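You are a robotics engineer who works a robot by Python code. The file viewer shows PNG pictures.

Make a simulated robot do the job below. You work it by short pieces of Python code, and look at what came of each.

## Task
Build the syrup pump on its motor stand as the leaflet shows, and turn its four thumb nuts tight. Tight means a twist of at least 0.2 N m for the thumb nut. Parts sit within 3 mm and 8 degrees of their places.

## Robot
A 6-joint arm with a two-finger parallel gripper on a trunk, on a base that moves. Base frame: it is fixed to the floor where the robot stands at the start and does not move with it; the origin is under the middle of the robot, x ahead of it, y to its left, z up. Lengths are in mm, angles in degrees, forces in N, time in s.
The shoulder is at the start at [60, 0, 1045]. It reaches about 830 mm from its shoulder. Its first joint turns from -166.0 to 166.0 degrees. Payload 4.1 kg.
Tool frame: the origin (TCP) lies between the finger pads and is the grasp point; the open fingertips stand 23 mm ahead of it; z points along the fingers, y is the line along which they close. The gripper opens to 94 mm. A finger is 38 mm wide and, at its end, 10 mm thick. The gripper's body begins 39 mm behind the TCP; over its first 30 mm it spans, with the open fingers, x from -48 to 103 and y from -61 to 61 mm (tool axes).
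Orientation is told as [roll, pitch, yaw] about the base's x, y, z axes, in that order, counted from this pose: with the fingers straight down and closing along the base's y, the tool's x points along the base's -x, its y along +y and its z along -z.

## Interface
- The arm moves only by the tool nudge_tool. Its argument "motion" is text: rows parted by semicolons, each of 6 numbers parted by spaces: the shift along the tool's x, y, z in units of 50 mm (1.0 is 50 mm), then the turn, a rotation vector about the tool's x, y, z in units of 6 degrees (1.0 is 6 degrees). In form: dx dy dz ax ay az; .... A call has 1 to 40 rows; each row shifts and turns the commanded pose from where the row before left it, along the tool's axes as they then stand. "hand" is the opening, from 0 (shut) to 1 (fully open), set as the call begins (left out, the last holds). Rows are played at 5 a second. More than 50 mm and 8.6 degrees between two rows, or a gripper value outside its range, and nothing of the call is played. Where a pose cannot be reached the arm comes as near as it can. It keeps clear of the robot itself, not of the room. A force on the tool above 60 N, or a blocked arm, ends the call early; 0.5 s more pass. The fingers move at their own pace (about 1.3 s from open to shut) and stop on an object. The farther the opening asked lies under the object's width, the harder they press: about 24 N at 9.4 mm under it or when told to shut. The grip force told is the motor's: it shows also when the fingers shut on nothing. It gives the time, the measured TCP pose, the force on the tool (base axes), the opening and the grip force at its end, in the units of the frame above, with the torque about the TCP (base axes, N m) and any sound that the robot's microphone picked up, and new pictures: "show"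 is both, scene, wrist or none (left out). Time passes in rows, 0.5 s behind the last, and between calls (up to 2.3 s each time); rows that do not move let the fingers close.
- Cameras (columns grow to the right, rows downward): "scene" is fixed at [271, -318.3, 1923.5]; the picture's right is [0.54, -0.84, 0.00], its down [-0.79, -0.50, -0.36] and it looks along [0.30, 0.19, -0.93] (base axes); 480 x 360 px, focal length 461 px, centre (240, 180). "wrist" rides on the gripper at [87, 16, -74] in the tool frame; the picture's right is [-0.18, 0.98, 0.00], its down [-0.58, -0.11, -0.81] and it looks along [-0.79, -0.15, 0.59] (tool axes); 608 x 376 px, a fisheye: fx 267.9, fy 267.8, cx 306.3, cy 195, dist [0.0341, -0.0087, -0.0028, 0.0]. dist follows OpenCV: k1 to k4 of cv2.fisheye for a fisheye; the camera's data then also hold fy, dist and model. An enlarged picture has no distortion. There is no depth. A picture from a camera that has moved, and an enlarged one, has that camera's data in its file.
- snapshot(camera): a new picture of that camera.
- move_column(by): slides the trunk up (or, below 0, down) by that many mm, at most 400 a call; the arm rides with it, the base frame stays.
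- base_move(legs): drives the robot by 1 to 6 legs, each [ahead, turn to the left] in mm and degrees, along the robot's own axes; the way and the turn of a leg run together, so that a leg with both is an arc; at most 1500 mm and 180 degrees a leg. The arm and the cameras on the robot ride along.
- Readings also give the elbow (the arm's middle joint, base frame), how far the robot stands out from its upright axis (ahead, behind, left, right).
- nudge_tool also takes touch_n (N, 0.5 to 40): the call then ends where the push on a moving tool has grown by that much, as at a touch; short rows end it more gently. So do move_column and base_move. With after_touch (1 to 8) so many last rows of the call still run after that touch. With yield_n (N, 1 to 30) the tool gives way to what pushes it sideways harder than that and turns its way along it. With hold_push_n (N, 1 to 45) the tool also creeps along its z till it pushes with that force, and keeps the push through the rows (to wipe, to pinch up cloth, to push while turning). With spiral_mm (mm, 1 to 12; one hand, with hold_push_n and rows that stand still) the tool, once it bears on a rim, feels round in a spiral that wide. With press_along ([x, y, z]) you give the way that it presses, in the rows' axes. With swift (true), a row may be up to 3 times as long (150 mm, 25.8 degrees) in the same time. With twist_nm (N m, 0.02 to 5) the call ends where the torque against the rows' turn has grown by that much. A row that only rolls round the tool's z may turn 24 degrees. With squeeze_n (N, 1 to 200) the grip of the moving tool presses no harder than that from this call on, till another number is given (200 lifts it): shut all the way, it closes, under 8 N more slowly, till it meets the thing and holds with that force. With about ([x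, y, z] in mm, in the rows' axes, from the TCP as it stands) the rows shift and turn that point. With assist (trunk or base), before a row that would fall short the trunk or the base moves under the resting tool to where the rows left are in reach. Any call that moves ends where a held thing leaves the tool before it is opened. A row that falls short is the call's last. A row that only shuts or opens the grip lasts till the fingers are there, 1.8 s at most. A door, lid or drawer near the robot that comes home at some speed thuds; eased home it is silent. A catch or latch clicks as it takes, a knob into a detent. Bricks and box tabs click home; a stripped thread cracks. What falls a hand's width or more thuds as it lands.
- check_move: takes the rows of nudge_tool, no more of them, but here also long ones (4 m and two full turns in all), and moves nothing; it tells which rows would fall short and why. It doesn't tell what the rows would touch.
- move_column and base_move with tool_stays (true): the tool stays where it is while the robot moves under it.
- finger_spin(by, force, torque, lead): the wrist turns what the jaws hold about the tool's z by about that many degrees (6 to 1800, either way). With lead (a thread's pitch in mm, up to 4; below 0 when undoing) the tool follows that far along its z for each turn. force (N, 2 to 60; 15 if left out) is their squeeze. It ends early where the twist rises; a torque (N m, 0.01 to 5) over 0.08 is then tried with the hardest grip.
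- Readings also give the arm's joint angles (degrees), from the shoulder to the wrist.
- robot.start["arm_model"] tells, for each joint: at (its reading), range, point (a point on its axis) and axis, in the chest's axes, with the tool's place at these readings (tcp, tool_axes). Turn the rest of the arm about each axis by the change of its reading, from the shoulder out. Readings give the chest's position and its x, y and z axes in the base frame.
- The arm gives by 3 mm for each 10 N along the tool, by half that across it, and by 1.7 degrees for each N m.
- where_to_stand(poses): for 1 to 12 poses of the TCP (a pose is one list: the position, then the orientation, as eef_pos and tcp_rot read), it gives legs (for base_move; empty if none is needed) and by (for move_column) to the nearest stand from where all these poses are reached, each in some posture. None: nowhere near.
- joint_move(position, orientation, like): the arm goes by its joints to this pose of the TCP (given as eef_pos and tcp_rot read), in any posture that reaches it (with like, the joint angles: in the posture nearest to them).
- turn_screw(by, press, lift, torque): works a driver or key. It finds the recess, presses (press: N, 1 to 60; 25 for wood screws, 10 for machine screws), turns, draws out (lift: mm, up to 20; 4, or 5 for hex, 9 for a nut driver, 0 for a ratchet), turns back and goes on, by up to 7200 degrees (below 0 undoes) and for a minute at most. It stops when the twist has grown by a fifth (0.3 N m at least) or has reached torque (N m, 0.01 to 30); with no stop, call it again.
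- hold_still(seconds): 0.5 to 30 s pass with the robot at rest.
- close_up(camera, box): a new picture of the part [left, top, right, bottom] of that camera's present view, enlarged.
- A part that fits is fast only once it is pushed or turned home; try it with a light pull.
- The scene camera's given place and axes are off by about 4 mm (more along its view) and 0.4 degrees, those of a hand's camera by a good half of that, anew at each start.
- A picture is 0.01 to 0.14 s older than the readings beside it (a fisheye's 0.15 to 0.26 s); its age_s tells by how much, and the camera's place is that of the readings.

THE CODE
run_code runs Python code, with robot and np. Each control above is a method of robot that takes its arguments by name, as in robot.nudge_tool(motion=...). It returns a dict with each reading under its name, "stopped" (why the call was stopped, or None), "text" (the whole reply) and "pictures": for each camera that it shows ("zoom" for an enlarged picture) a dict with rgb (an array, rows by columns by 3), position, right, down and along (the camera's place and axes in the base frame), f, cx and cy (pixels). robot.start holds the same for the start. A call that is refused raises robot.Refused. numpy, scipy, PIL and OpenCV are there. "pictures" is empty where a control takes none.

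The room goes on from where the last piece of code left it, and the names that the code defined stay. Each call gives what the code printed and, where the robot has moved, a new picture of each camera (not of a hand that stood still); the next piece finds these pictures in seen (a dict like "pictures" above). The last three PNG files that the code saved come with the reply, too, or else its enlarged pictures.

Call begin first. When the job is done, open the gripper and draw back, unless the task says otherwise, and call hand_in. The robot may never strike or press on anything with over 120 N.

Request:
begin()

```text
The code runs in /workdir/runs/start0.
time: 0.0
eef_pos: [209.4, -340.8, 1183.8]
tcp_rot: [0.0, 0.0, 0.0]
wrist_force: [0.3, -0.2, 0.4]
moment: [-0.04, 0.0, 0.0]
gripper_width: 94.0
grasp_force: 0.0
joint angles: [66.4, -0.6, 0.0, 96.1, 0.0, 84.4, -66.4]
elbow: [74.0, -29.9, 1357.9]
trunk travel left (down, up): [-475.0, 115.0]
robot x, y, heading: [-1.4, -3.4, 0.1]
stands out: [258.0, 255.0, 269.0, 402.0]
chest position: [-1.4, -0.5, 1044.9]
chest axes: [[1.0, 0.0, 0.0], [0.0, 1.0, 0.0], [0.0, 0.0, 1.0]]
at 0 s; pictures: scene, wrist
```

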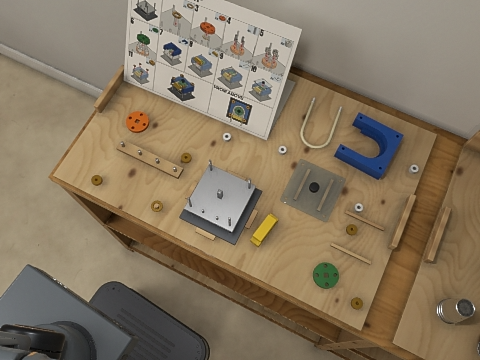

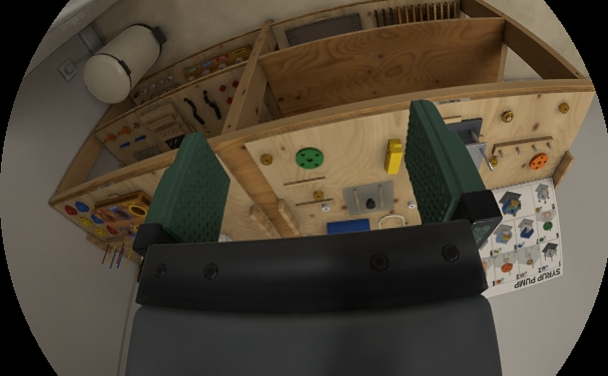

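```python
import json, PIL.Image as I
print({k:v for k,v in robot.start.items() if k not in('pictures','text')})
r=robot.close_up(camera='scene', box=[115,0,315,150])
print({k:v for k,v in r['pictures']['zoom'].items() if k!='rgb'}, r['pictures']['zoom']['rgb'].shape)
r=robot.close_up(camera='scene', box=[80,100,280,260])
r=robot.close_up(camera='scene', box=[260,90,440,320])
```

```text
{'stopped': None, 'time': 0.0, 'eef_pos': [209.4, -340.8, 1183.8], 'tcp_rot': [0.0, 0.0, 0.0], 'wrist_force': [0.3, -0.2, 0.4], 'moment': [-0.04, 0.0, 0.0], 'gripper_width': 94.0, 'grasp_force': 0.0, 'joint angles': [66.4, -0.6, 0.0, 96.1, 0.0, 84.4, -66.4], 'elbow': [74.0, -29.9, 1357.9], 'trunk travel left (down, up)': [-475.0, 115.0], 'robot x, y, heading': [-1.4, -3.4, 0.1], 'stands out': [258.0, 255.0, 269.0, 402.0], 'chest position': [-1.4, -0.5, 1044.9], 'chest axes': [[1.0, 0.0, 0.0], [0.0, 1.0, 0.0], [0.0, 0.0, 1.0]], 'arm_model': {'at': [66.4, -0.56, 0.0, 96.15, 0.0, 84.41, -66.39], 'range': [[-164.0, 164.0], [-84.0, 118.0], [0.0, 0.0], [2.0, 147.0], [-164.0, 164.0], [-115.0, 115.0], [-172.0, 172.0]], 'point': [[60.0, 0.0, -160.8], [60.0, 0.0, 0.1], [59.7, 0.8, 93.7], [73.3, -30.4, 312.6], [117.7, -132.0, 338.1], [209.0, -340.9, 315.8], [209.0, -340.9, 245.8]], 'axis': [[0.0, 0.0, -1.0], [0.9164, 0.4003, 0.0], [0.0, 0.0, 0.0], [0.9164, 0.4003, 0.0], [0.3984, -0.912, -0.0974], [0.9164, 0.4004, -0.0001], [-0.0001, -0.0001, -1.0]], 'slides': [False, False, False, False, False, False, False], 'tcp': [209.0, -340.9, 138.8], 'tool_axes': [[-1.0, 0.0001, 0.0001], [0.0001, 1.0, -0.0001], [-0.0001, -0.0001, -1.0]]}}
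{'position': array([ 271. , -318.3, 1923.5]), 'right': array([ 0.5356, -0.8445,  0.    ]), 'down': array([-0.7886, -0.5002, -0.3576]), 'along': array([ 0.302 ,  0.1915, -0.9339]), 'f': 1106.6, 'cx': 300.0, 'cy': 432.0, 'age_s': 0.013} (360, 480, 3)
at 0 s; pictures: 002_zoom.png, 003_zoom.png, 004_zoom.png
```

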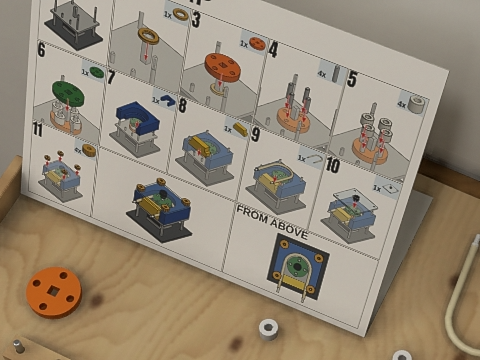

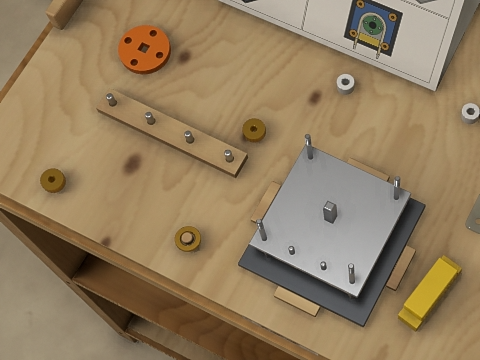

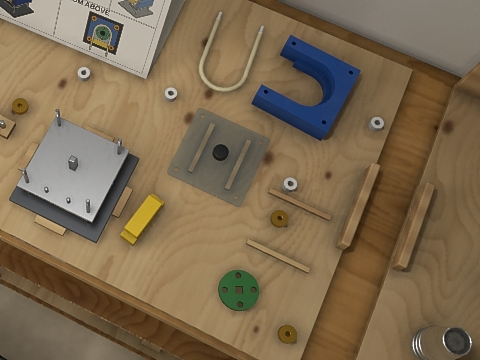

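```python
r=robot.close_up(camera='scene', box=[122,0,202,60])
r=robot.close_up(camera='scene', box=[180,5,260,65])
r=robot.close_up(camera='scene', box=[225,20,305,80])
```

```text
at 0 s; pictures: 005_zoom.png, 006_zoom.png, 007_zoom.png
```

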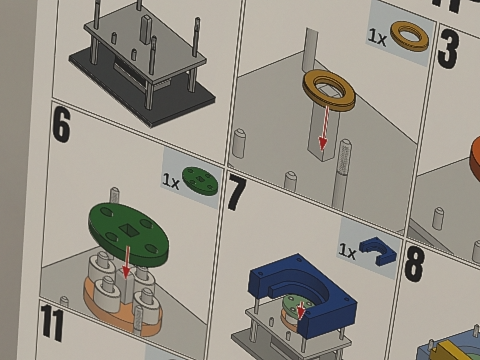

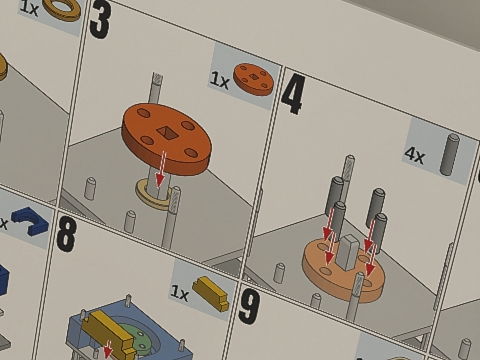

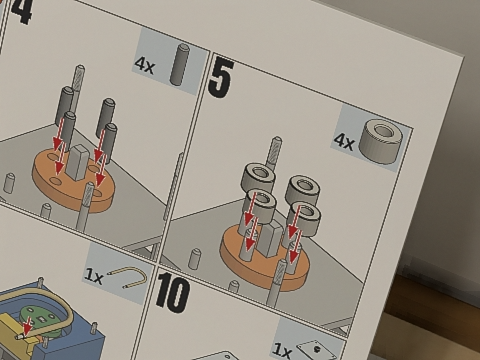

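```python
r=robot.close_up(camera='scene', box=[120,30,200,90])
r=robot.close_up(camera='scene', box=[160,45,240,105])
r=robot.close_up(camera='scene', box=[205,60,295,135])
```

```text
at 0 s; pictures: 008_zoom.png, 009_zoom.png, 010_zoom.png
```

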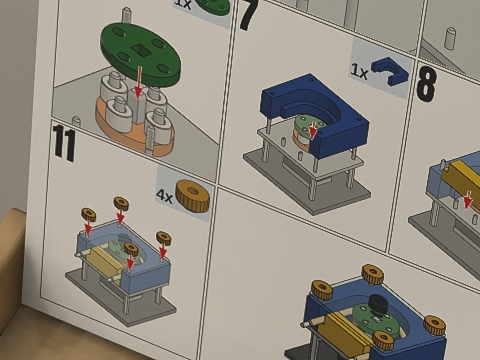

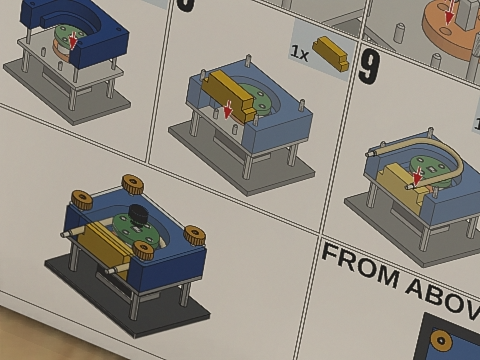

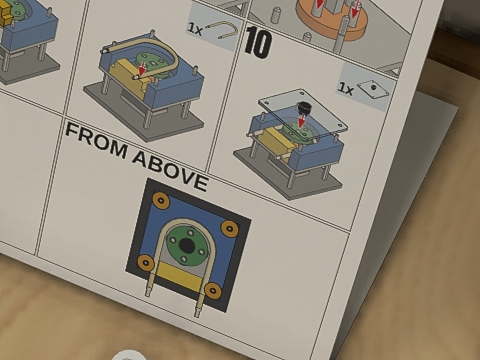

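```python
r=robot.close_up(camera='scene', box=[180,150,280,250])
r=robot.close_up(camera='scene', box=[105,105,205,185])
r=robot.close_up(camera='scene', box=[85,160,185,230])
```

```text
at 0 s; pictures: 011_zoom.png, 012_zoom.png, 013_zoom.png
```

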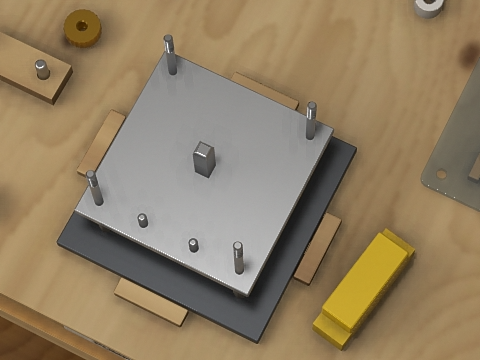

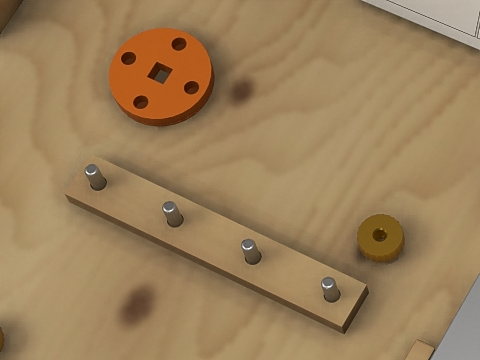

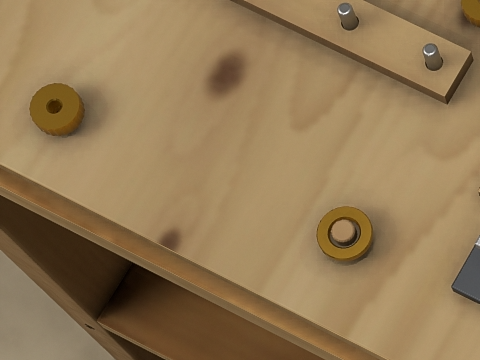

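```python
r=robot.close_up(camera='scene', box=[295,90,425,185])
r=robot.close_up(camera='scene', box=[275,145,395,240])
r=robot.close_up(camera='scene', box=[295,225,395,315])
```

```text
at 0 s; pictures: 014_zoom.png, 015_zoom.png, 016_zoom.png
```

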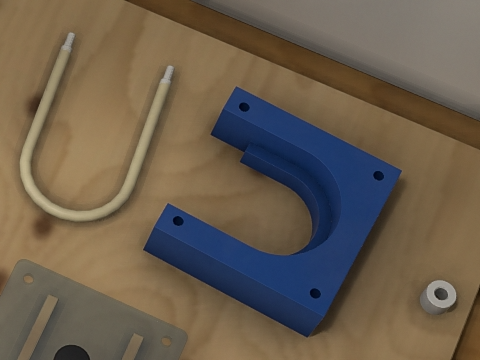

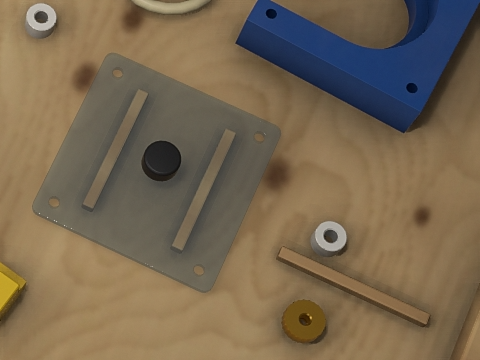

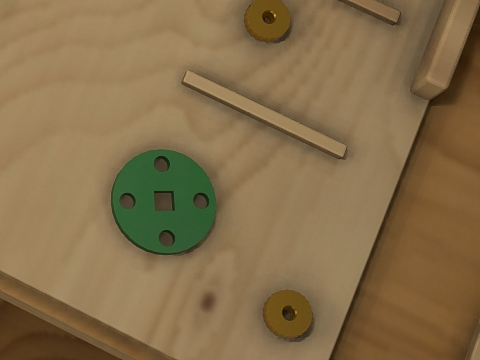

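```python
import cv2, numpy as np
from scipy.spatial.transform import Rotation as Rot
np.set_printoptions(precision=2, suppress=True, linewidth=160)
R0=np.diag([-1.,1,-1])
def Rrpy(rpy): return Rot.from_euler('xyz',rpy,degrees=True).as_matrix()@R0
def rpyR(R): return Rot.from_matrix(R@R0.T).as_euler('xyz',degrees=True)
def camR(p): return np.array([p['right'],p['down'],p['along']]).T
def ray(p,u,v):
    if 'dist' in p and p.get('dist') is not None:
        K=np.array([[p['f'],0,p['cx']],[0,p.get('fy',p['f']),p['cy']],[0,0,1.]])
        x=(u-p['cx'])/p['f']; y=(v-p['cy'])/p.get('fy',p['f']); td=np.hypot(x,y); k=p['dist']; t=td
        for i in range(20):
            f=t*(1+k[0]*t**2+k[1]*t**4+k[2]*t**6+k[3]*t**8)-td
            t-=f/(1+3*k[0]*t**2+5*k[1]*t**4+7*k[2]*t**6+9*k[3]*t**8)
        d=np.array([x/max(td,1e-9)*np.sin(t),y/max(td,1e-9)*np.sin(t),np.cos(t)])
    else:
        d=np.array([(u-p['cx'])/p['f'],(v-p['cy'])/p['f'],1.])
    d=camR(p)@d
    return np.array(p['position'],float), d/np.linalg.norm(d)
def proj(p,X):
    X=np.asarray(X,float)
    c=(X-np.array(p['position']))@np.linalg.inv(camR(p)).T
    if 'dist' in p and p.get('dist') is not None:
        k=p['dist']; r=np.hypot(c[...,0],c[...,1]); t=np.arctan2(r,c[...,2])
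        td=t*(1+k[0]*t**2+k[1]*t**4+k[2]*t**6+k[3]*t**8)
        return np.stack([p['cx']+p['f']*td*c[...,0]/r, p['cy']+p.get('fy',p['f'])*td*c[...,1]/r],-1)
    return np.stack([p['cx']+p['f']*c[...,0]/c[...,2], p['cy']+p['f']*c[...,1]/c[...,2]],-1)
def onz(p,u,v,z):
    o,d=ray(p,u,v); return o+d*(z-o[2])/d[2]
def tri(obs):
    A=np.zeros((3,3));b=np.zeros(3);rs=[]
    for p,u,v in obs:
        o,d=ray(p,u,v);M=np.eye(3)-np.outer(d,d);A+=M;b+=M@o;rs.append((o,M))
    X=np.linalg.solve(A,b)
    return X,[round(float(np.linalg.norm(M@(X-o))),2) for o,M in rs]
S0=robot.start['pictures']['scene'];W0=robot.start['pictures']['wrist']
print({k:v for k,v in W0.items() if k!='rgb'})
print({k:v for k,v in S0.items() if k!='rgb'})
for n,a,b in [('green',(326,275),(310,158)),('nut',(356.5,302.5),(266,159)),('nut',(351.5,229.5),(319,195)),('orange',(137.5,121),(539,161)),('washer',(157,206),(507,116)),('nut',(96.5,180),(564,107))]:
    print(n,tri([(S0,*a),(W0,*b)]))
print(robot.start['text'])
```

```text
{'position': array([ 121. , -324. , 1257.4]), 'right': array([ 0.18,  0.98, -0.  ]), 'down': array([ 0.58, -0.11,  0.81]), 'along': array([ 0.79, -0.15, -0.59]), 'f': 267.9, 'cx': 306.3, 'cy': 195.0, 'fy': 267.8, 'dist': array([ 0.03, -0.01, -0.  ,  0.  ]), 'model': 'fisheye', 'age_s': 0.192}
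{'position': array([ 271. , -318.3, 1923.5]), 'right': array([ 0.54, -0.84,  0.  ]), 'down': array([-0.79, -0.5 , -0.36]), 'along': array([ 0.3 ,  0.19, -0.93]), 'f': 461.1, 'cx': 240.0, 'cy': 180.0, 'age_s': 0.013}
green (array([ 523.84, -391.14,  859.48]), [0.09, 0.09])
nut (array([ 504.83, -479.83,  864.28]), [2.32, 2.32])
nut (array([ 647.78, -390.37,  867.34]), [0.06, 0.06])
orange (array([606.88, 211.12, 867.01]), [2.76, 2.76])
washer (array([448.13,  31.71, 868.42]), [1.66, 1.66])
nut (array([422.  , 195.64, 869.96]), [2.14, 2.14])
time: 0.0
eef_pos: [209.4, -340.8, 1183.8]
tcp_rot: [0.0, 0.0, 0.0]
wrist_force: [0.3, -0.2, 0.4]
moment: [-0.04, 0.0, 0.0]
gripper_width: 94.0
grasp_force: 0.0
joint angles: [66.4, -0.6, 0.0, 96.1, 0.0, 84.4, -66.4]
elbow: [74.0, -29.9, 1357.9]
trunk travel left (down, up): [-475.0, 115.0]
robot x, y, heading: [-1.4, -3.4, 0.1]
stands out: [258.0, 255.0, 269.0, 402.0]
chest position: [-1.4, -0.5, 1044.9]
chest axes: [[1.0, 0.0, 0.0], [0.0, 1.0, 0.0], [0.0, 0.0, 1.0]]
at 0 s; pictures: none, as the robot has not moved
```

```python
pts={'orange':(137.5,121,865),'pin1':(124,141,890),'pin4':(173.5,164.5,890),'nutA':(96.5,179.5,865),'nutB':(184.3,154,865),'washer':(157,205,865),
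'shaft':(220,191,945),'studFL':(199,198,955),'studFR':(233,219,955),'studBL':(211,160,955),'studBR':(245,178,955),
'roller1':(227,136,870),'roller2':(282.5,149,870),'roller3':(414.5,168,870),'roller4':(358.5,206.5,870),'yellow':(264,229,885),'lidknob':(314,187,885),
'housing':(370,145,890),'tube':(320,125,860),'green':(326,275,860),'nutC':(351.5,229.5,865),'nutD':(356.5,302.5,865),
'leafletBL':(125,82,855),'leafletBR':(266,140,855),'tabFL':(51,179,855),'tabFR':(362,330,855),'tabBR':(437,134,855)}
for n,(u,v,z) in pts.items(): print(n,onz(S0,u,v,z))
print(robot.where_to_stand(poses=[[420,200,880,0,0,0],[505,-480,880,0,0,0],[800,-420,880,0,0,0],[780,-300,900,0,0,0],[610,210,880,0,0,0],[530,-100,1000,0,0,0]])['text'])
```

```text
orange [609.29 209.95 865.  ]
pin1 [538.58 192.08 890.  ]
pin4 [552.69  51.78 890.  ]
nutA [425.4  197.46 865.  ]
nutB [597.41  54.39 865.  ]
washer [451.8   33.01 865.  ]
shaft [540.9  -93.83 945.  ]
studFL [499.46 -65.86 955.  ]
studFR [ 499.19 -155.56  955.  ]
studBL [590.03 -37.46 955.  ]
studBR [ 594.3  -126.63  955.  ]
roller1 [695.02 -10.32 870.  ]
roller2 [ 739.23 -147.76  870.  ]
roller3 [ 869.44 -449.42  870.  ]
roller4 [ 706.25 -378.21  870.  ]
yellow [ 533.94 -217.44  885.  ]
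lidknob [ 686.68 -264.82  885.  ]
housing [ 855.55 -328.13  890.  ]
tube [ 854.5  -193.43  860.  ]
green [ 523.71 -391.2   860.  ]
nutC [ 648.61 -390.6   865.  ]
nutD [ 505.37 -477.51  865.  ]
leafletBL [689.51 314.94 855.  ]
leafletBR [745.1  -96.67 855.  ]
tabFL [367.39 298.6  855.  ]
tabFR [ 461.43 -516.35  855.  ]
tabBR [ 996.04 -460.34  855.  ]
legs: None
by: None
at 0 s; pictures: scene, wrist
```

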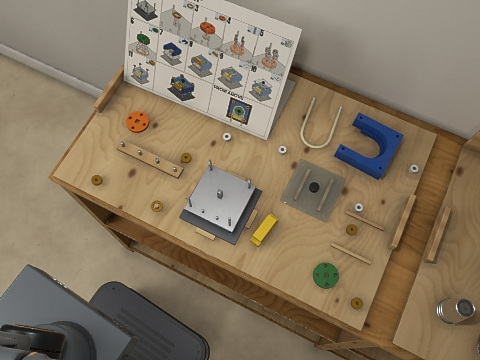

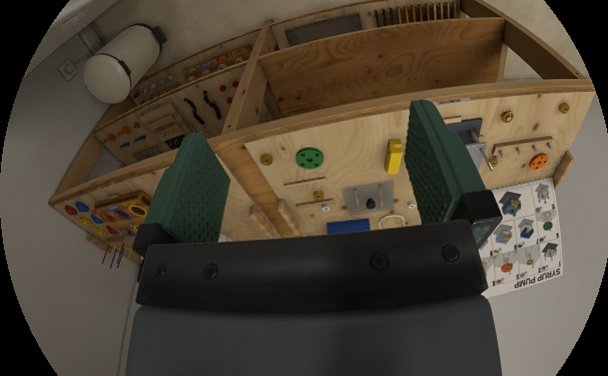

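```python
import pickle
ST={'last':robot.start}
def upd(r):
    if 'eef_pos' in r: ST['last']=r
    return r
def P(): return np.array(ST['last']['eef_pos'],float)
def RR(): return Rrpy(ST['last']['tcp_rot'])
def brief(r):
    print('t',r.get('time'),'pos',r.get('eef_pos'),'rot',r.get('tcp_rot'),'F',r.get('wrist_force'),'M',r.get('moment'),'w',r.get('gripper_width'),'gf',r.get('grasp_force'),'stop',r.get('stopped'))
def mkrows(p0,Ra,p1,Rb,step=30,astep=6,nmin=1):
    rv=Rot.from_matrix(Ra.T@Rb).as_rotvec(degrees=True)
    n=int(max(nmin,np.ceil(np.linalg.norm(p1-p0)/step-1e-6),np.ceil(np.linalg.norm(rv)/astep-1e-6)))
    rows=[];R=Ra.copy();dR=Rot.from_rotvec(rv/n,degrees=True).as_matrix()
    for i in range(n):
        rows.append(list(R.T@(p1-p0)/n/50)+list(rv/n/6));R=R@dR
    return rows
def fmt(rows): return '; '.join(' '.join('%.5f'%x for x in r) for r in rows)
Z6=[0]*6
def nudge(rows,**kw):
    return upd(robot.nudge_tool(motion=fmt(rows),**kw))
def goto(p=None,rpy=None,step=30,astep=6,still=1,verbose=True,**kw):
    p=P() if p is None else np.array(p,float)
    Rb=RR() if rpy is None else (rpy if np.shape(rpy)==(3,3) else Rrpy(rpy))
    rows=mkrows(P(),RR(),p,Rb,step,astep)+[Z6]*still
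    while len(rows)>40:
        r=nudge(rows[:30],**kw);rows=rows[30:]
        if r['stopped']: brief(r);return r
    r=nudge(rows,**kw)
    if verbose or r['stopped']: brief(r)
    return r
def chk(p,rpy):
    return robot.check_move(motion=fmt(mkrows(P(),RR(),np.array(p,float),Rrpy(rpy),100,20)))['text']
print(chk([470,-90,1120],[0,0,0]))
r=goto([470,-90,1120],[0,0,0])
print(r['text'])
r=goto([470,-90,1120],[0,0,0])
```

```text
every row is in reach
t 3.0 pos [468.1, -88.8, 1118.2] rot [-0.1, 0.1, 0.0] F [-0.4, 0.2, -0.3] M [-0.01, -0.01, -0.02] w 94.0 gf 0.0 stop None
time: 3.0
eef_pos: [468.1, -88.8, 1118.2]
tcp_rot: [-0.1, 0.1, 0.0]
wrist_force: [-0.4, 0.2, -0.3]
moment: [-0.01, -0.01, -0.02]
gripper_width: 94.0
grasp_force: 0.0
joint angles: [12.3, 8.8, 0.0, 96.2, -0.1, 75.1, -12.2]
elbow: [140.9, -16.0, 1347.1]
joints allow a turn about the tool's z of: [180.0, -160.0]
trunk travel left (down, up): [-475.0, 115.0]
robot x, y, heading: [-1.4, -3.4, 0.1]
stands out: [517.0, 255.0, 269.0, 268.0]
chest position: [-1.5, -0.5, 1044.9]
chest axes: [[1.0, 0.0, 0.0001], [0.0, 1.0, 0.0], [-0.0001, 0.0, 1.0]]
t 3.6 pos [470.3, -91.8, 1120.8] rot [0.0, 0.0, 0.0] F [0.4, 0.2, -0.3] M [0.04, -0.04, -0.01] w 94.0 gf 0.0 stop None
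at 4 s; pictures: scene, wrist
```

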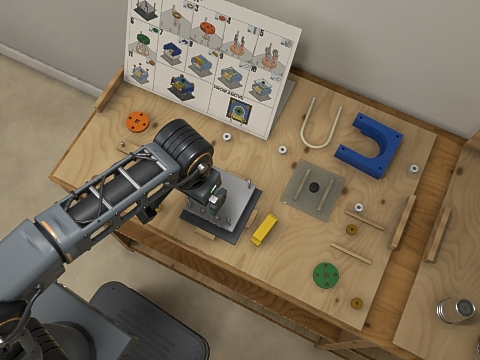

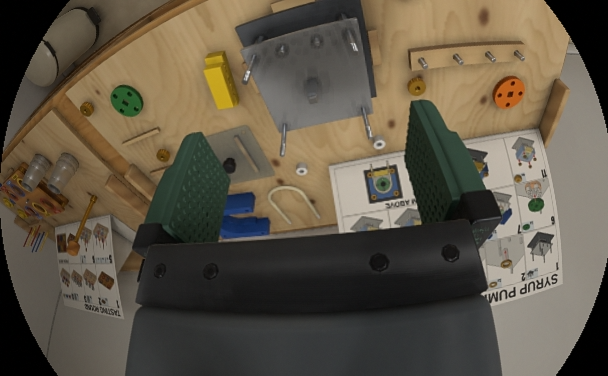

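```python
r=upd(robot.hold_still(seconds=1));brief(r)
r=upd(robot.hold_still(seconds=1));brief(r)
r=nudge([Z6]*2);brief(r)
r=robot.snapshot(camera='wrist');print(r.keys());print(r['text']);print({k:v for k,v in r['pictures']['wrist'].items() if k!='rgb'})
r=robot.close_up(camera='wrist', box=[220,0,400,160]);print(r['text']);print({k:v for k,v in r['pictures']['zoom'].items() if k!='rgb'},r['pictures']['zoom']['rgb'].shape)
r=robot.close_up(camera='wrist', box=[330,150,430,220])
```

```text
t 4.6 pos [470.8, -90.9, 1120.7] rot [0.0, 0.0, 0.0] F [-0.1, 0.6, 0.4] M [-0.03, 0.01, -0.02] w 94.0 gf 0.1 stop None
t 5.6 pos [470.8, -90.9, 1120.7] rot [0.0, 0.0, 0.0] F [0.1, 0.4, 0.7] M [-0.01, 0.0, 0.0] w 94.0 gf 0.0 stop None
t 6.0 pos [470.8, -90.9, 1120.7] rot [0.0, 0.0, 0.0] F [-0.2, 0.3, -0.1] M [0.0, 0.03, 0.02] w 94.0 gf 0.0 stop None
dict_keys(['stopped', 'text', 'taken', 'pictures'])
taken
{'position': array([ 381.1,  -75.8, 1194.8]), 'right': array([ 0.19,  0.98, -0.  ]), 'down': array([ 0.58, -0.11,  0.81]), 'along': array([ 0.79, -0.15, -0.59]), 'f': 267.9, 'cx': 306.3, 'cy': 195.0, 'fy': 267.8, 'dist': array([ 0.03, -0.01, -0.  ,  0.  ]), 'model': 'fisheye', 'age_s': 0.192}
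2.69 times; it has an f, cx and cy of its own
{'position': array([ 381.1,  -75.8, 1194.8]), 'right': array([ 0.19,  0.98, -0.  ]), 'down': array([ 0.58, -0.11,  0.81]), 'along': array([ 0.79, -0.15, -0.59]), 'f': 720.7, 'cx': 290.2, 'cy': 681.7, 'age_s': 0.192} (608, 608, 3)
at 6 s; pictures: scene, wrist, 027_zoom.png, 028_zoom.png
```

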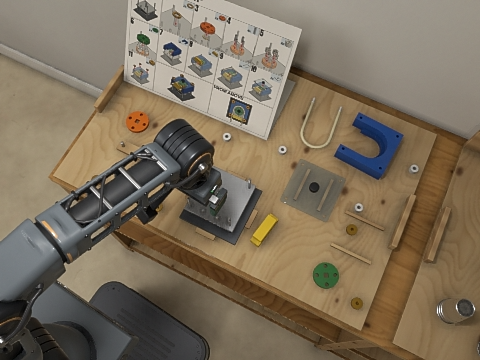

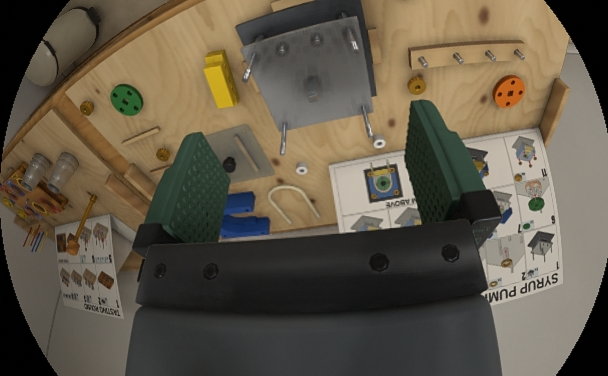

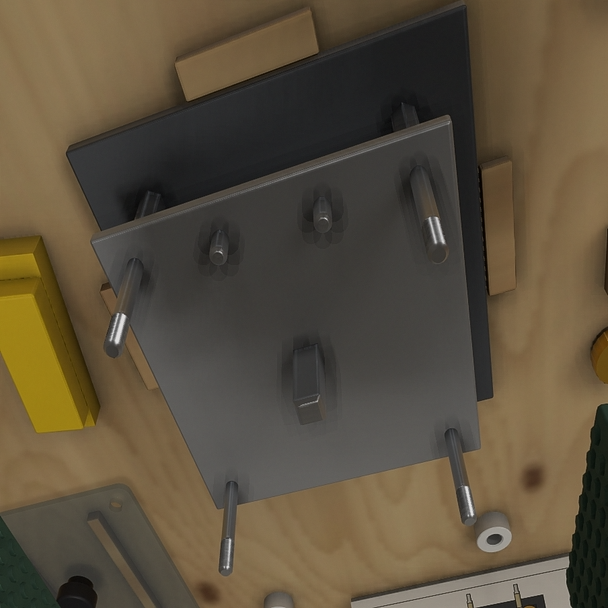

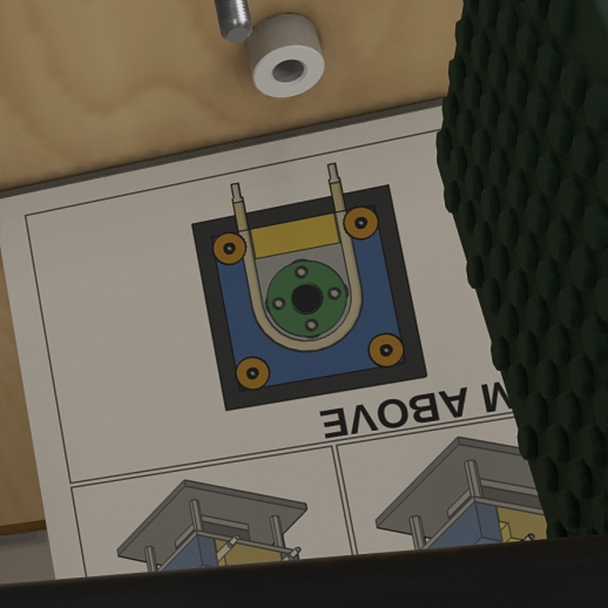

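```python
def settle(t=0.6):
    return upd(robot.hold_still(seconds=t))
def go(p=None,rpy=None,tol=0.4,step=30,astep=6,verbose=True,it=3,**kw):
    p=P() if p is None else np.array(p,float)
    Rb=RR() if rpy is None else (np.array(rpy) if np.shape(rpy)==(3,3) else Rrpy(rpy))
    for i in range(it):
        r=goto(p,Rb,step=step,astep=astep,still=2,verbose=False,**kw)
        if r['stopped']: return r
        r=settle()
        e=np.linalg.norm(P()-p); ea=np.degrees(Rot.from_matrix(RR().T@Rb).magnitude())
        if e<tol and ea<0.25: break
        if e>8: print('far off',e,ea); break
    if verbose: brief(r)
    return r
def zoom(box,cam='wrist'):
    z=robot.close_up(camera=cam,box=[int(round(b)) for b in box])['pictures']['zoom']
    z=dict(z);z['tp']=P();z['tR']=RR();z['cam']=cam
    return z
def snap(cam='wrist'):
    z=dict(robot.snapshot(camera=cam)['pictures'][cam]);z['tp']=P();z['tR']=RR();z['cam']=cam
    return z
CAL=[]
def calcap():
    CAL.append([zoom(b) for b in ([215,0,405,190],[80,0,230,130],[400,0,560,110])]+[snap()])
calcap()
for q in [(520,-90,1070,0,0,0),(500,-20,1090,0,0,-35),(540,0,1090,0,0,-75),(500,-90,1090,15,0,-10),(500,-90,1090,-15,0,10),(500,-160,1090,0,0,35),(540,-180,1090,0,0,75),(480,-90,1100,0,20,0),(450,-90,1080,0,-15,0),(470,-20,1140,0,12,10),(470,-170,1060,0,12,-10)]:
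    r=go(q[:3],q[3:],it=1)
    if r['stopped']: break
    calcap()
I.fromarray(np.vstack([np.hstack([c[3]['rgb'] for c in CAL[i:i+3]]) for i in range(0,12,3)])).save('cal.png')
```

```text
t 7.8 pos [520.0, -90.1, 1070.7] rot [0.0, 0.0, 0.0] F [-0.4, 0.7, -1.0] M [0.01, -0.02, 0.0] w 94.0 gf 0.1 stop None
t 10.3 pos [500.5, -20.7, 1090.3] rot [-0.1, 0.2, -35.2] F [0.9, -0.1, -0.1] M [-0.03, -0.03, -0.02] w 94.0 gf 0.1 stop None
t 13.0 pos [538.9, 1.0, 1090.4] rot [0.1, 0.1, -75.0] F [0.7, 0.3, 0.0] M [-0.03, 0.0, 0.03] w 94.0 gf 0.1 stop None
t 16.5 pos [500.6, -90.0, 1090.4] rot [14.8, -0.2, -9.9] F [-0.1, 1.0, -0.4] M [0.0, 0.02, 0.01] w 94.0 gf 0.1 stop None
t 18.8 pos [500.5, -90.2, 1090.0] rot [-14.9, -0.1, 10.2] F [-0.6, 0.7, -0.2] M [0.01, -0.03, 0.0] w 94.0 gf 0.1 stop None
t 20.9 pos [498.4, -160.2, 1089.2] rot [0.1, -0.1, 34.7] F [-0.5, 0.1, 0.0] M [-0.04, -0.01, 0.0] w 94.0 gf 0.1 stop None
t 23.4 pos [541.5, -177.1, 1089.7] rot [0.1, 0.0, 75.2] F [-0.4, 0.0, -0.2] M [-0.04, 0.01, 0.04] w 94.0 gf 0.0 stop None
t 27.1 pos [480.6, -91.8, 1100.2] rot [-0.1, 19.9, 0.0] F [0.0, 0.6, 0.3] M [0.02, -0.03, -0.01] w 94.0 gf 0.1 stop None
t 29.7 pos [449.5, -90.1, 1079.8] rot [-0.3, -15.0, 0.0] F [-0.1, -0.4, -0.6] M [0.0, 0.0, -0.02] w 94.0 gf 0.1 stop None
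t 31.8 pos [468.7, -20.9, 1140.0] rot [0.4, 12.2, 10.2] F [0.4, 0.2, 0.4] M [0.01, -0.01, 0.0] w 94.0 gf 0.1 stop None
t 34.4 pos [471.5, -169.3, 1060.4] rot [0.1, 11.8, -10.0] F [-0.9, -0.7, 0.0] M [0.0, -0.03, 0.01] w 94.0 gf 0.0 stop None
at 34 s; pictures: scene, wrist, cal.png
```

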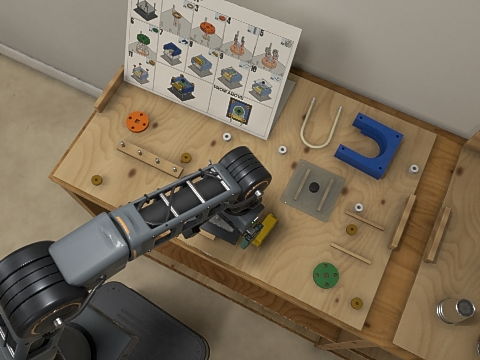

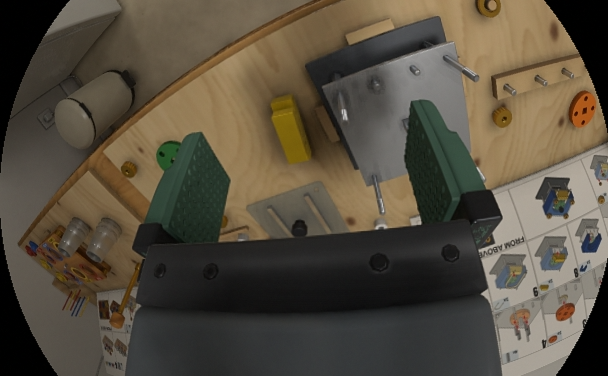

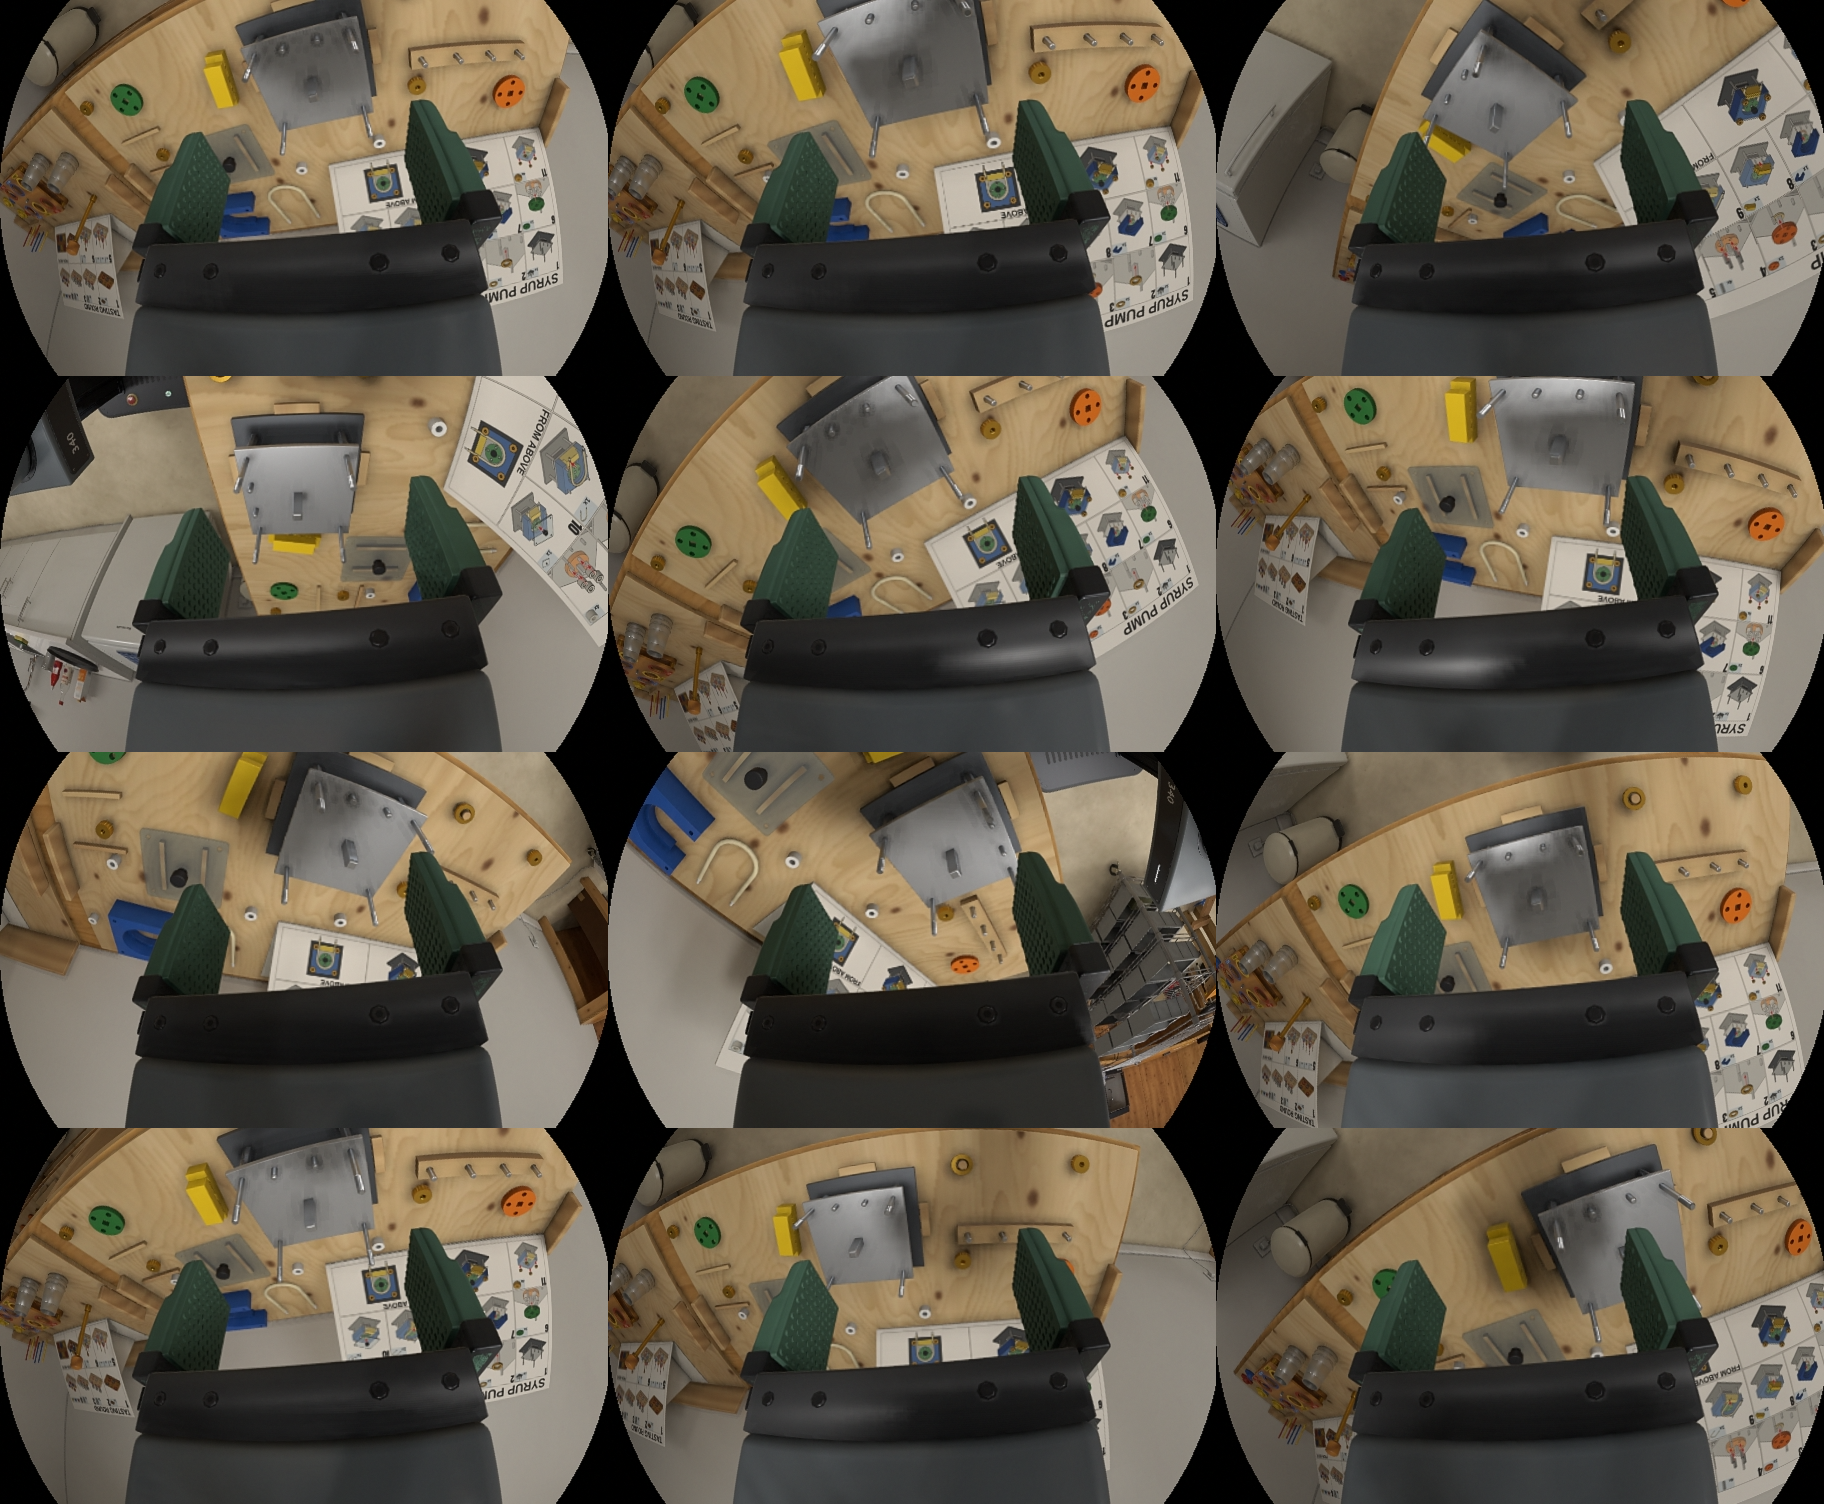

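```python
np.set_printoptions(precision=3)
for c in CAL:
    z=c[0];print(z['tR'].T@(z['position']-z['tp']), Rot.from_matrix(z['tR'].T@camR(z)).as_rotvec(degrees=True))
np.set_printoptions(precision=2)
print(repr(CAL[0][0]['right'].tolist()),CAL[0][3]['dist'].tolist())
def ortho(p,z,x0,x1,y0,y1,res=0.5):
    # picture up = +x, picture left = +y
    xs=np.arange(x1,x0,-res);ys=np.arange(y1,y0,-res)
    X,Y=np.meshgrid(xs,ys,indexing='ij')
    W=np.stack([X,Y,np.full_like(X,z)],-1)
    uv=proj(p,W).astype(np.float32)
    bad=((W-p['position'])@np.array(p['along']))<5
    uv[bad]=-10
    return cv2.remap(p['rgb'],uv[...,0],uv[...,1],cv2.INTER_CUBIC,borderValue=0)
ims=[]
for c in CAL[:12]:
    o=None
    for z in c[:3][::-1]:
        a=ortho(z,855,380,800,-450,300,1.2)
        o=a if o is None else np.where(a.sum(-1,keepdims=True)>0,a,o)
    ims.append(o)
I.fromarray(np.vstack([np.hstack(ims[i:i+3]) for i in range(0,12,3)])).save('cal.png')
```

```text
[ 89.7  15.1 -74.1] [-38.723 -46.782  92.38 ]
[ 87.6  17.2 -74.4] [-38.867 -46.695  92.369]
[ 88.934  15.761 -74.318] [-38.966 -46.759  92.212]
[ 86.913  15.102 -74.922] [-38.765 -46.835  92.312]
[ 87.887  16.631 -73.497] [-38.868 -46.725  92.342]
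[ 89.184  16.595 -74.012] [-38.833 -46.837  92.306]
[ 87.268  16.372 -74.424] [-38.849 -46.785  92.414]
[ 89.304  17.91  -75.769] [-38.783 -46.58   92.394]
[ 88.49   15.772 -73.494] [-38.794 -46.742  92.347]
[ 89.133  15.911 -74.282] [-38.75  -46.845  92.467]
[ 86.963  16.962 -73.775] [-38.831 -46.786  92.37 ]
[ 89.643  17.305 -74.616] [-38.905 -46.929  92.293]
[0.1853, 0.9827, -0.0008] [0.0341, -0.0087, -0.0028, 0.0]
at 34 s; pictures: cal.png
```

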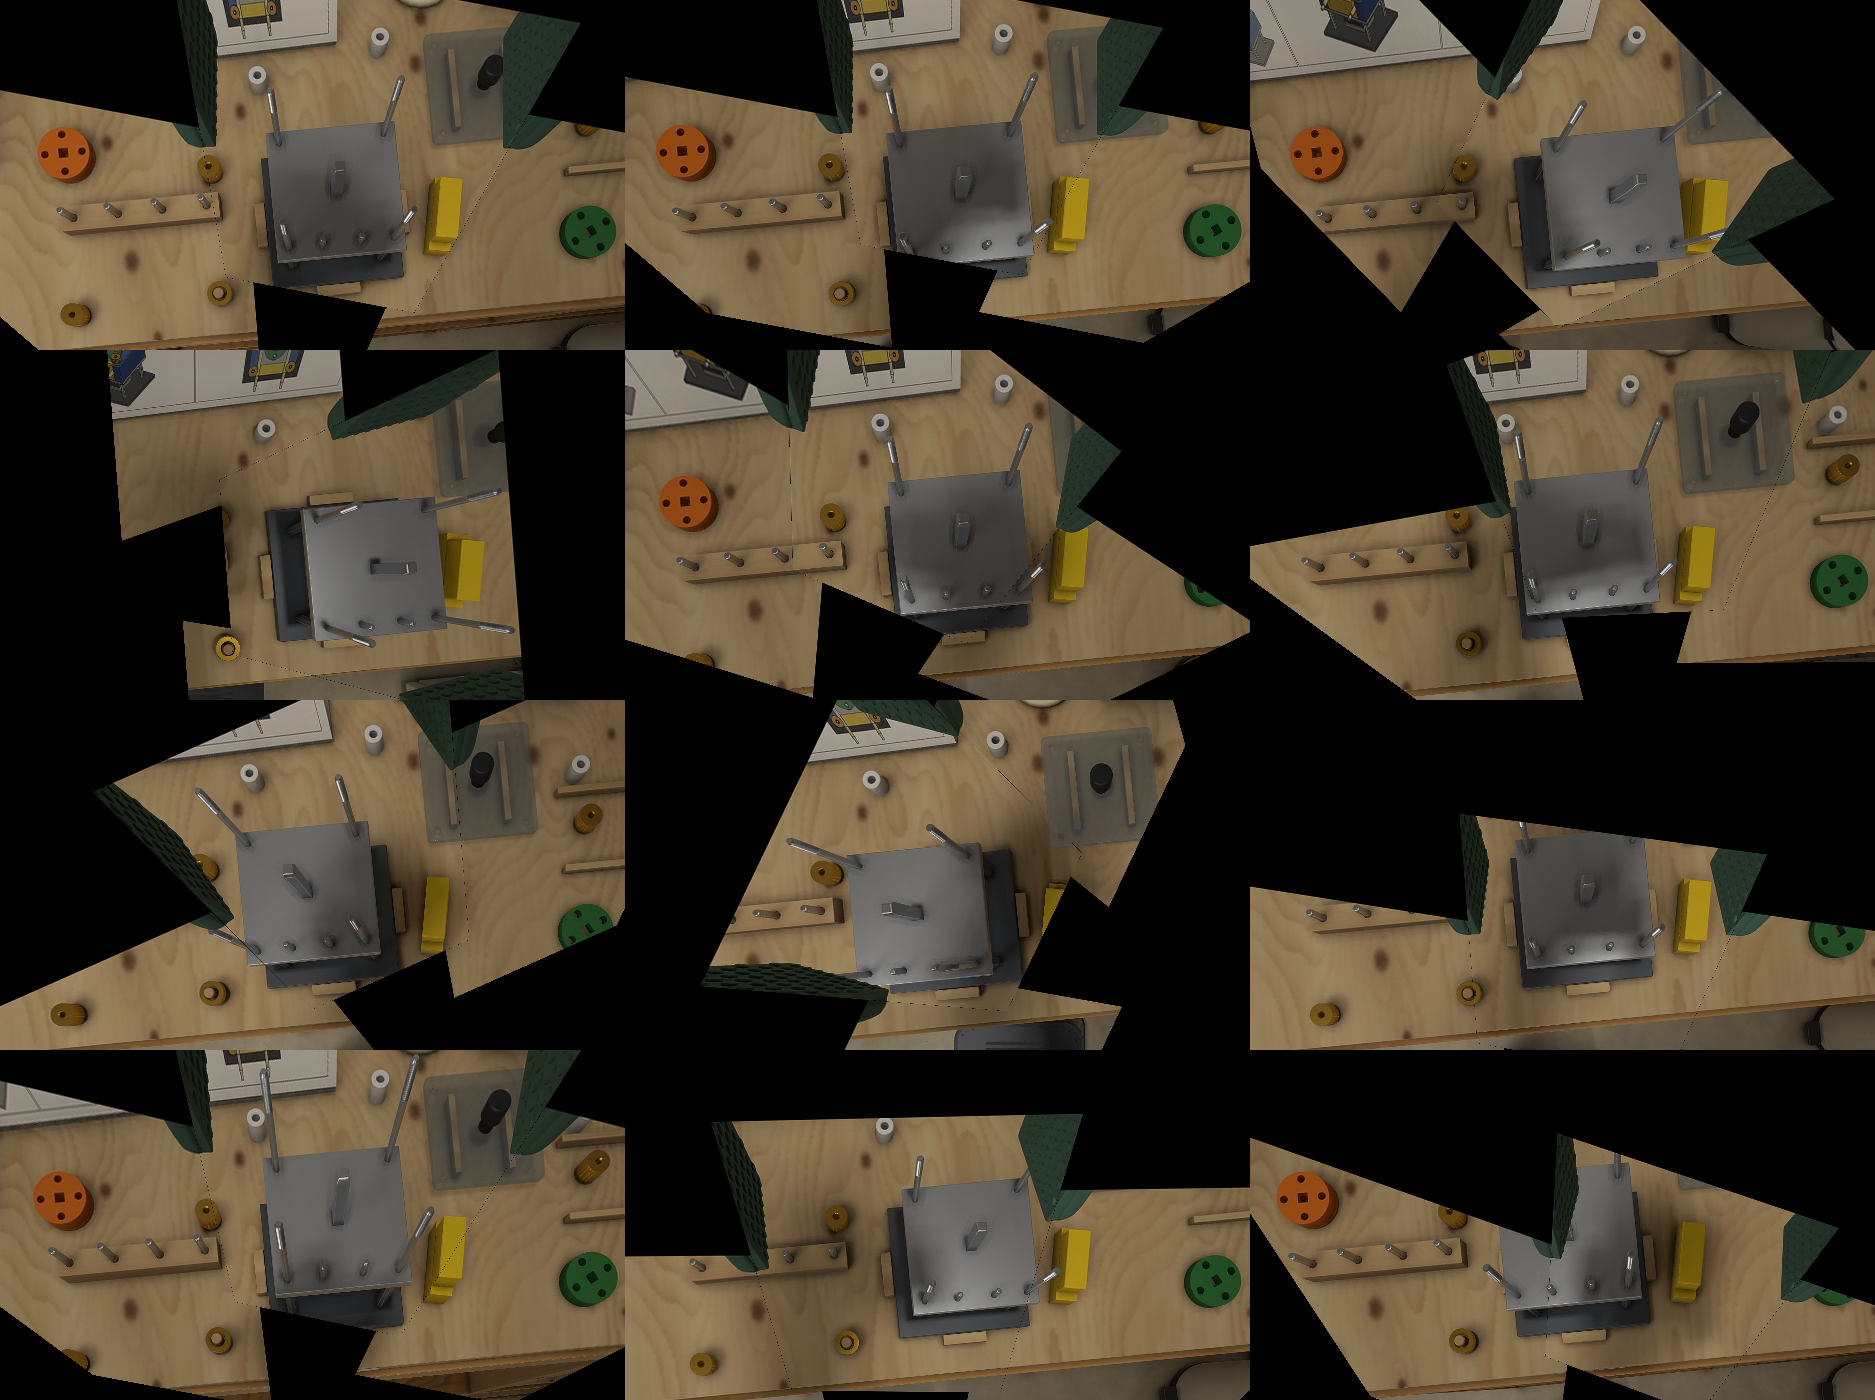

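```python
from scipy.optimize import least_squares
RES=0.5;X0,X1,Y0,Y1=380,800,-450,300
def prep(z,zz=855):
    a=ortho(z,zz,X0,X1,Y0,Y1,RES)
    m=(a.sum(-1)>0)
    hsv=cv2.cvtColor(cv2.GaussianBlur(a,(0,0),1.5),cv2.COLOR_RGB2HSV)
    wood=m&(hsv[...,0]>=5)&(hsv[...,0]<=22)&(hsv[...,1]>70)&(hsv[...,1]<160)
    wood=cv2.morphologyEx(wood.astype(np.uint8),cv2.MORPH_CLOSE,np.ones((5,5)))
    g=np.log(a.astype(np.float32).sum(-1)+10)
    g=cv2.GaussianBlur(g,(0,0),1.2)-cv2.GaussianBlur(g,(0,0),8)
    return g,wood
OR=[[prep(z) for z in c[:3]] for c in CAL]
I.fromarray(np.hstack([np.clip(128+OR[i][k][0]*1500,0,255).astype(np.uint8)*OR[i][k][1] for i,k in[(0,2)]])).save('cal.png')
```

```text
at 34 s; pictures: cal.png
```

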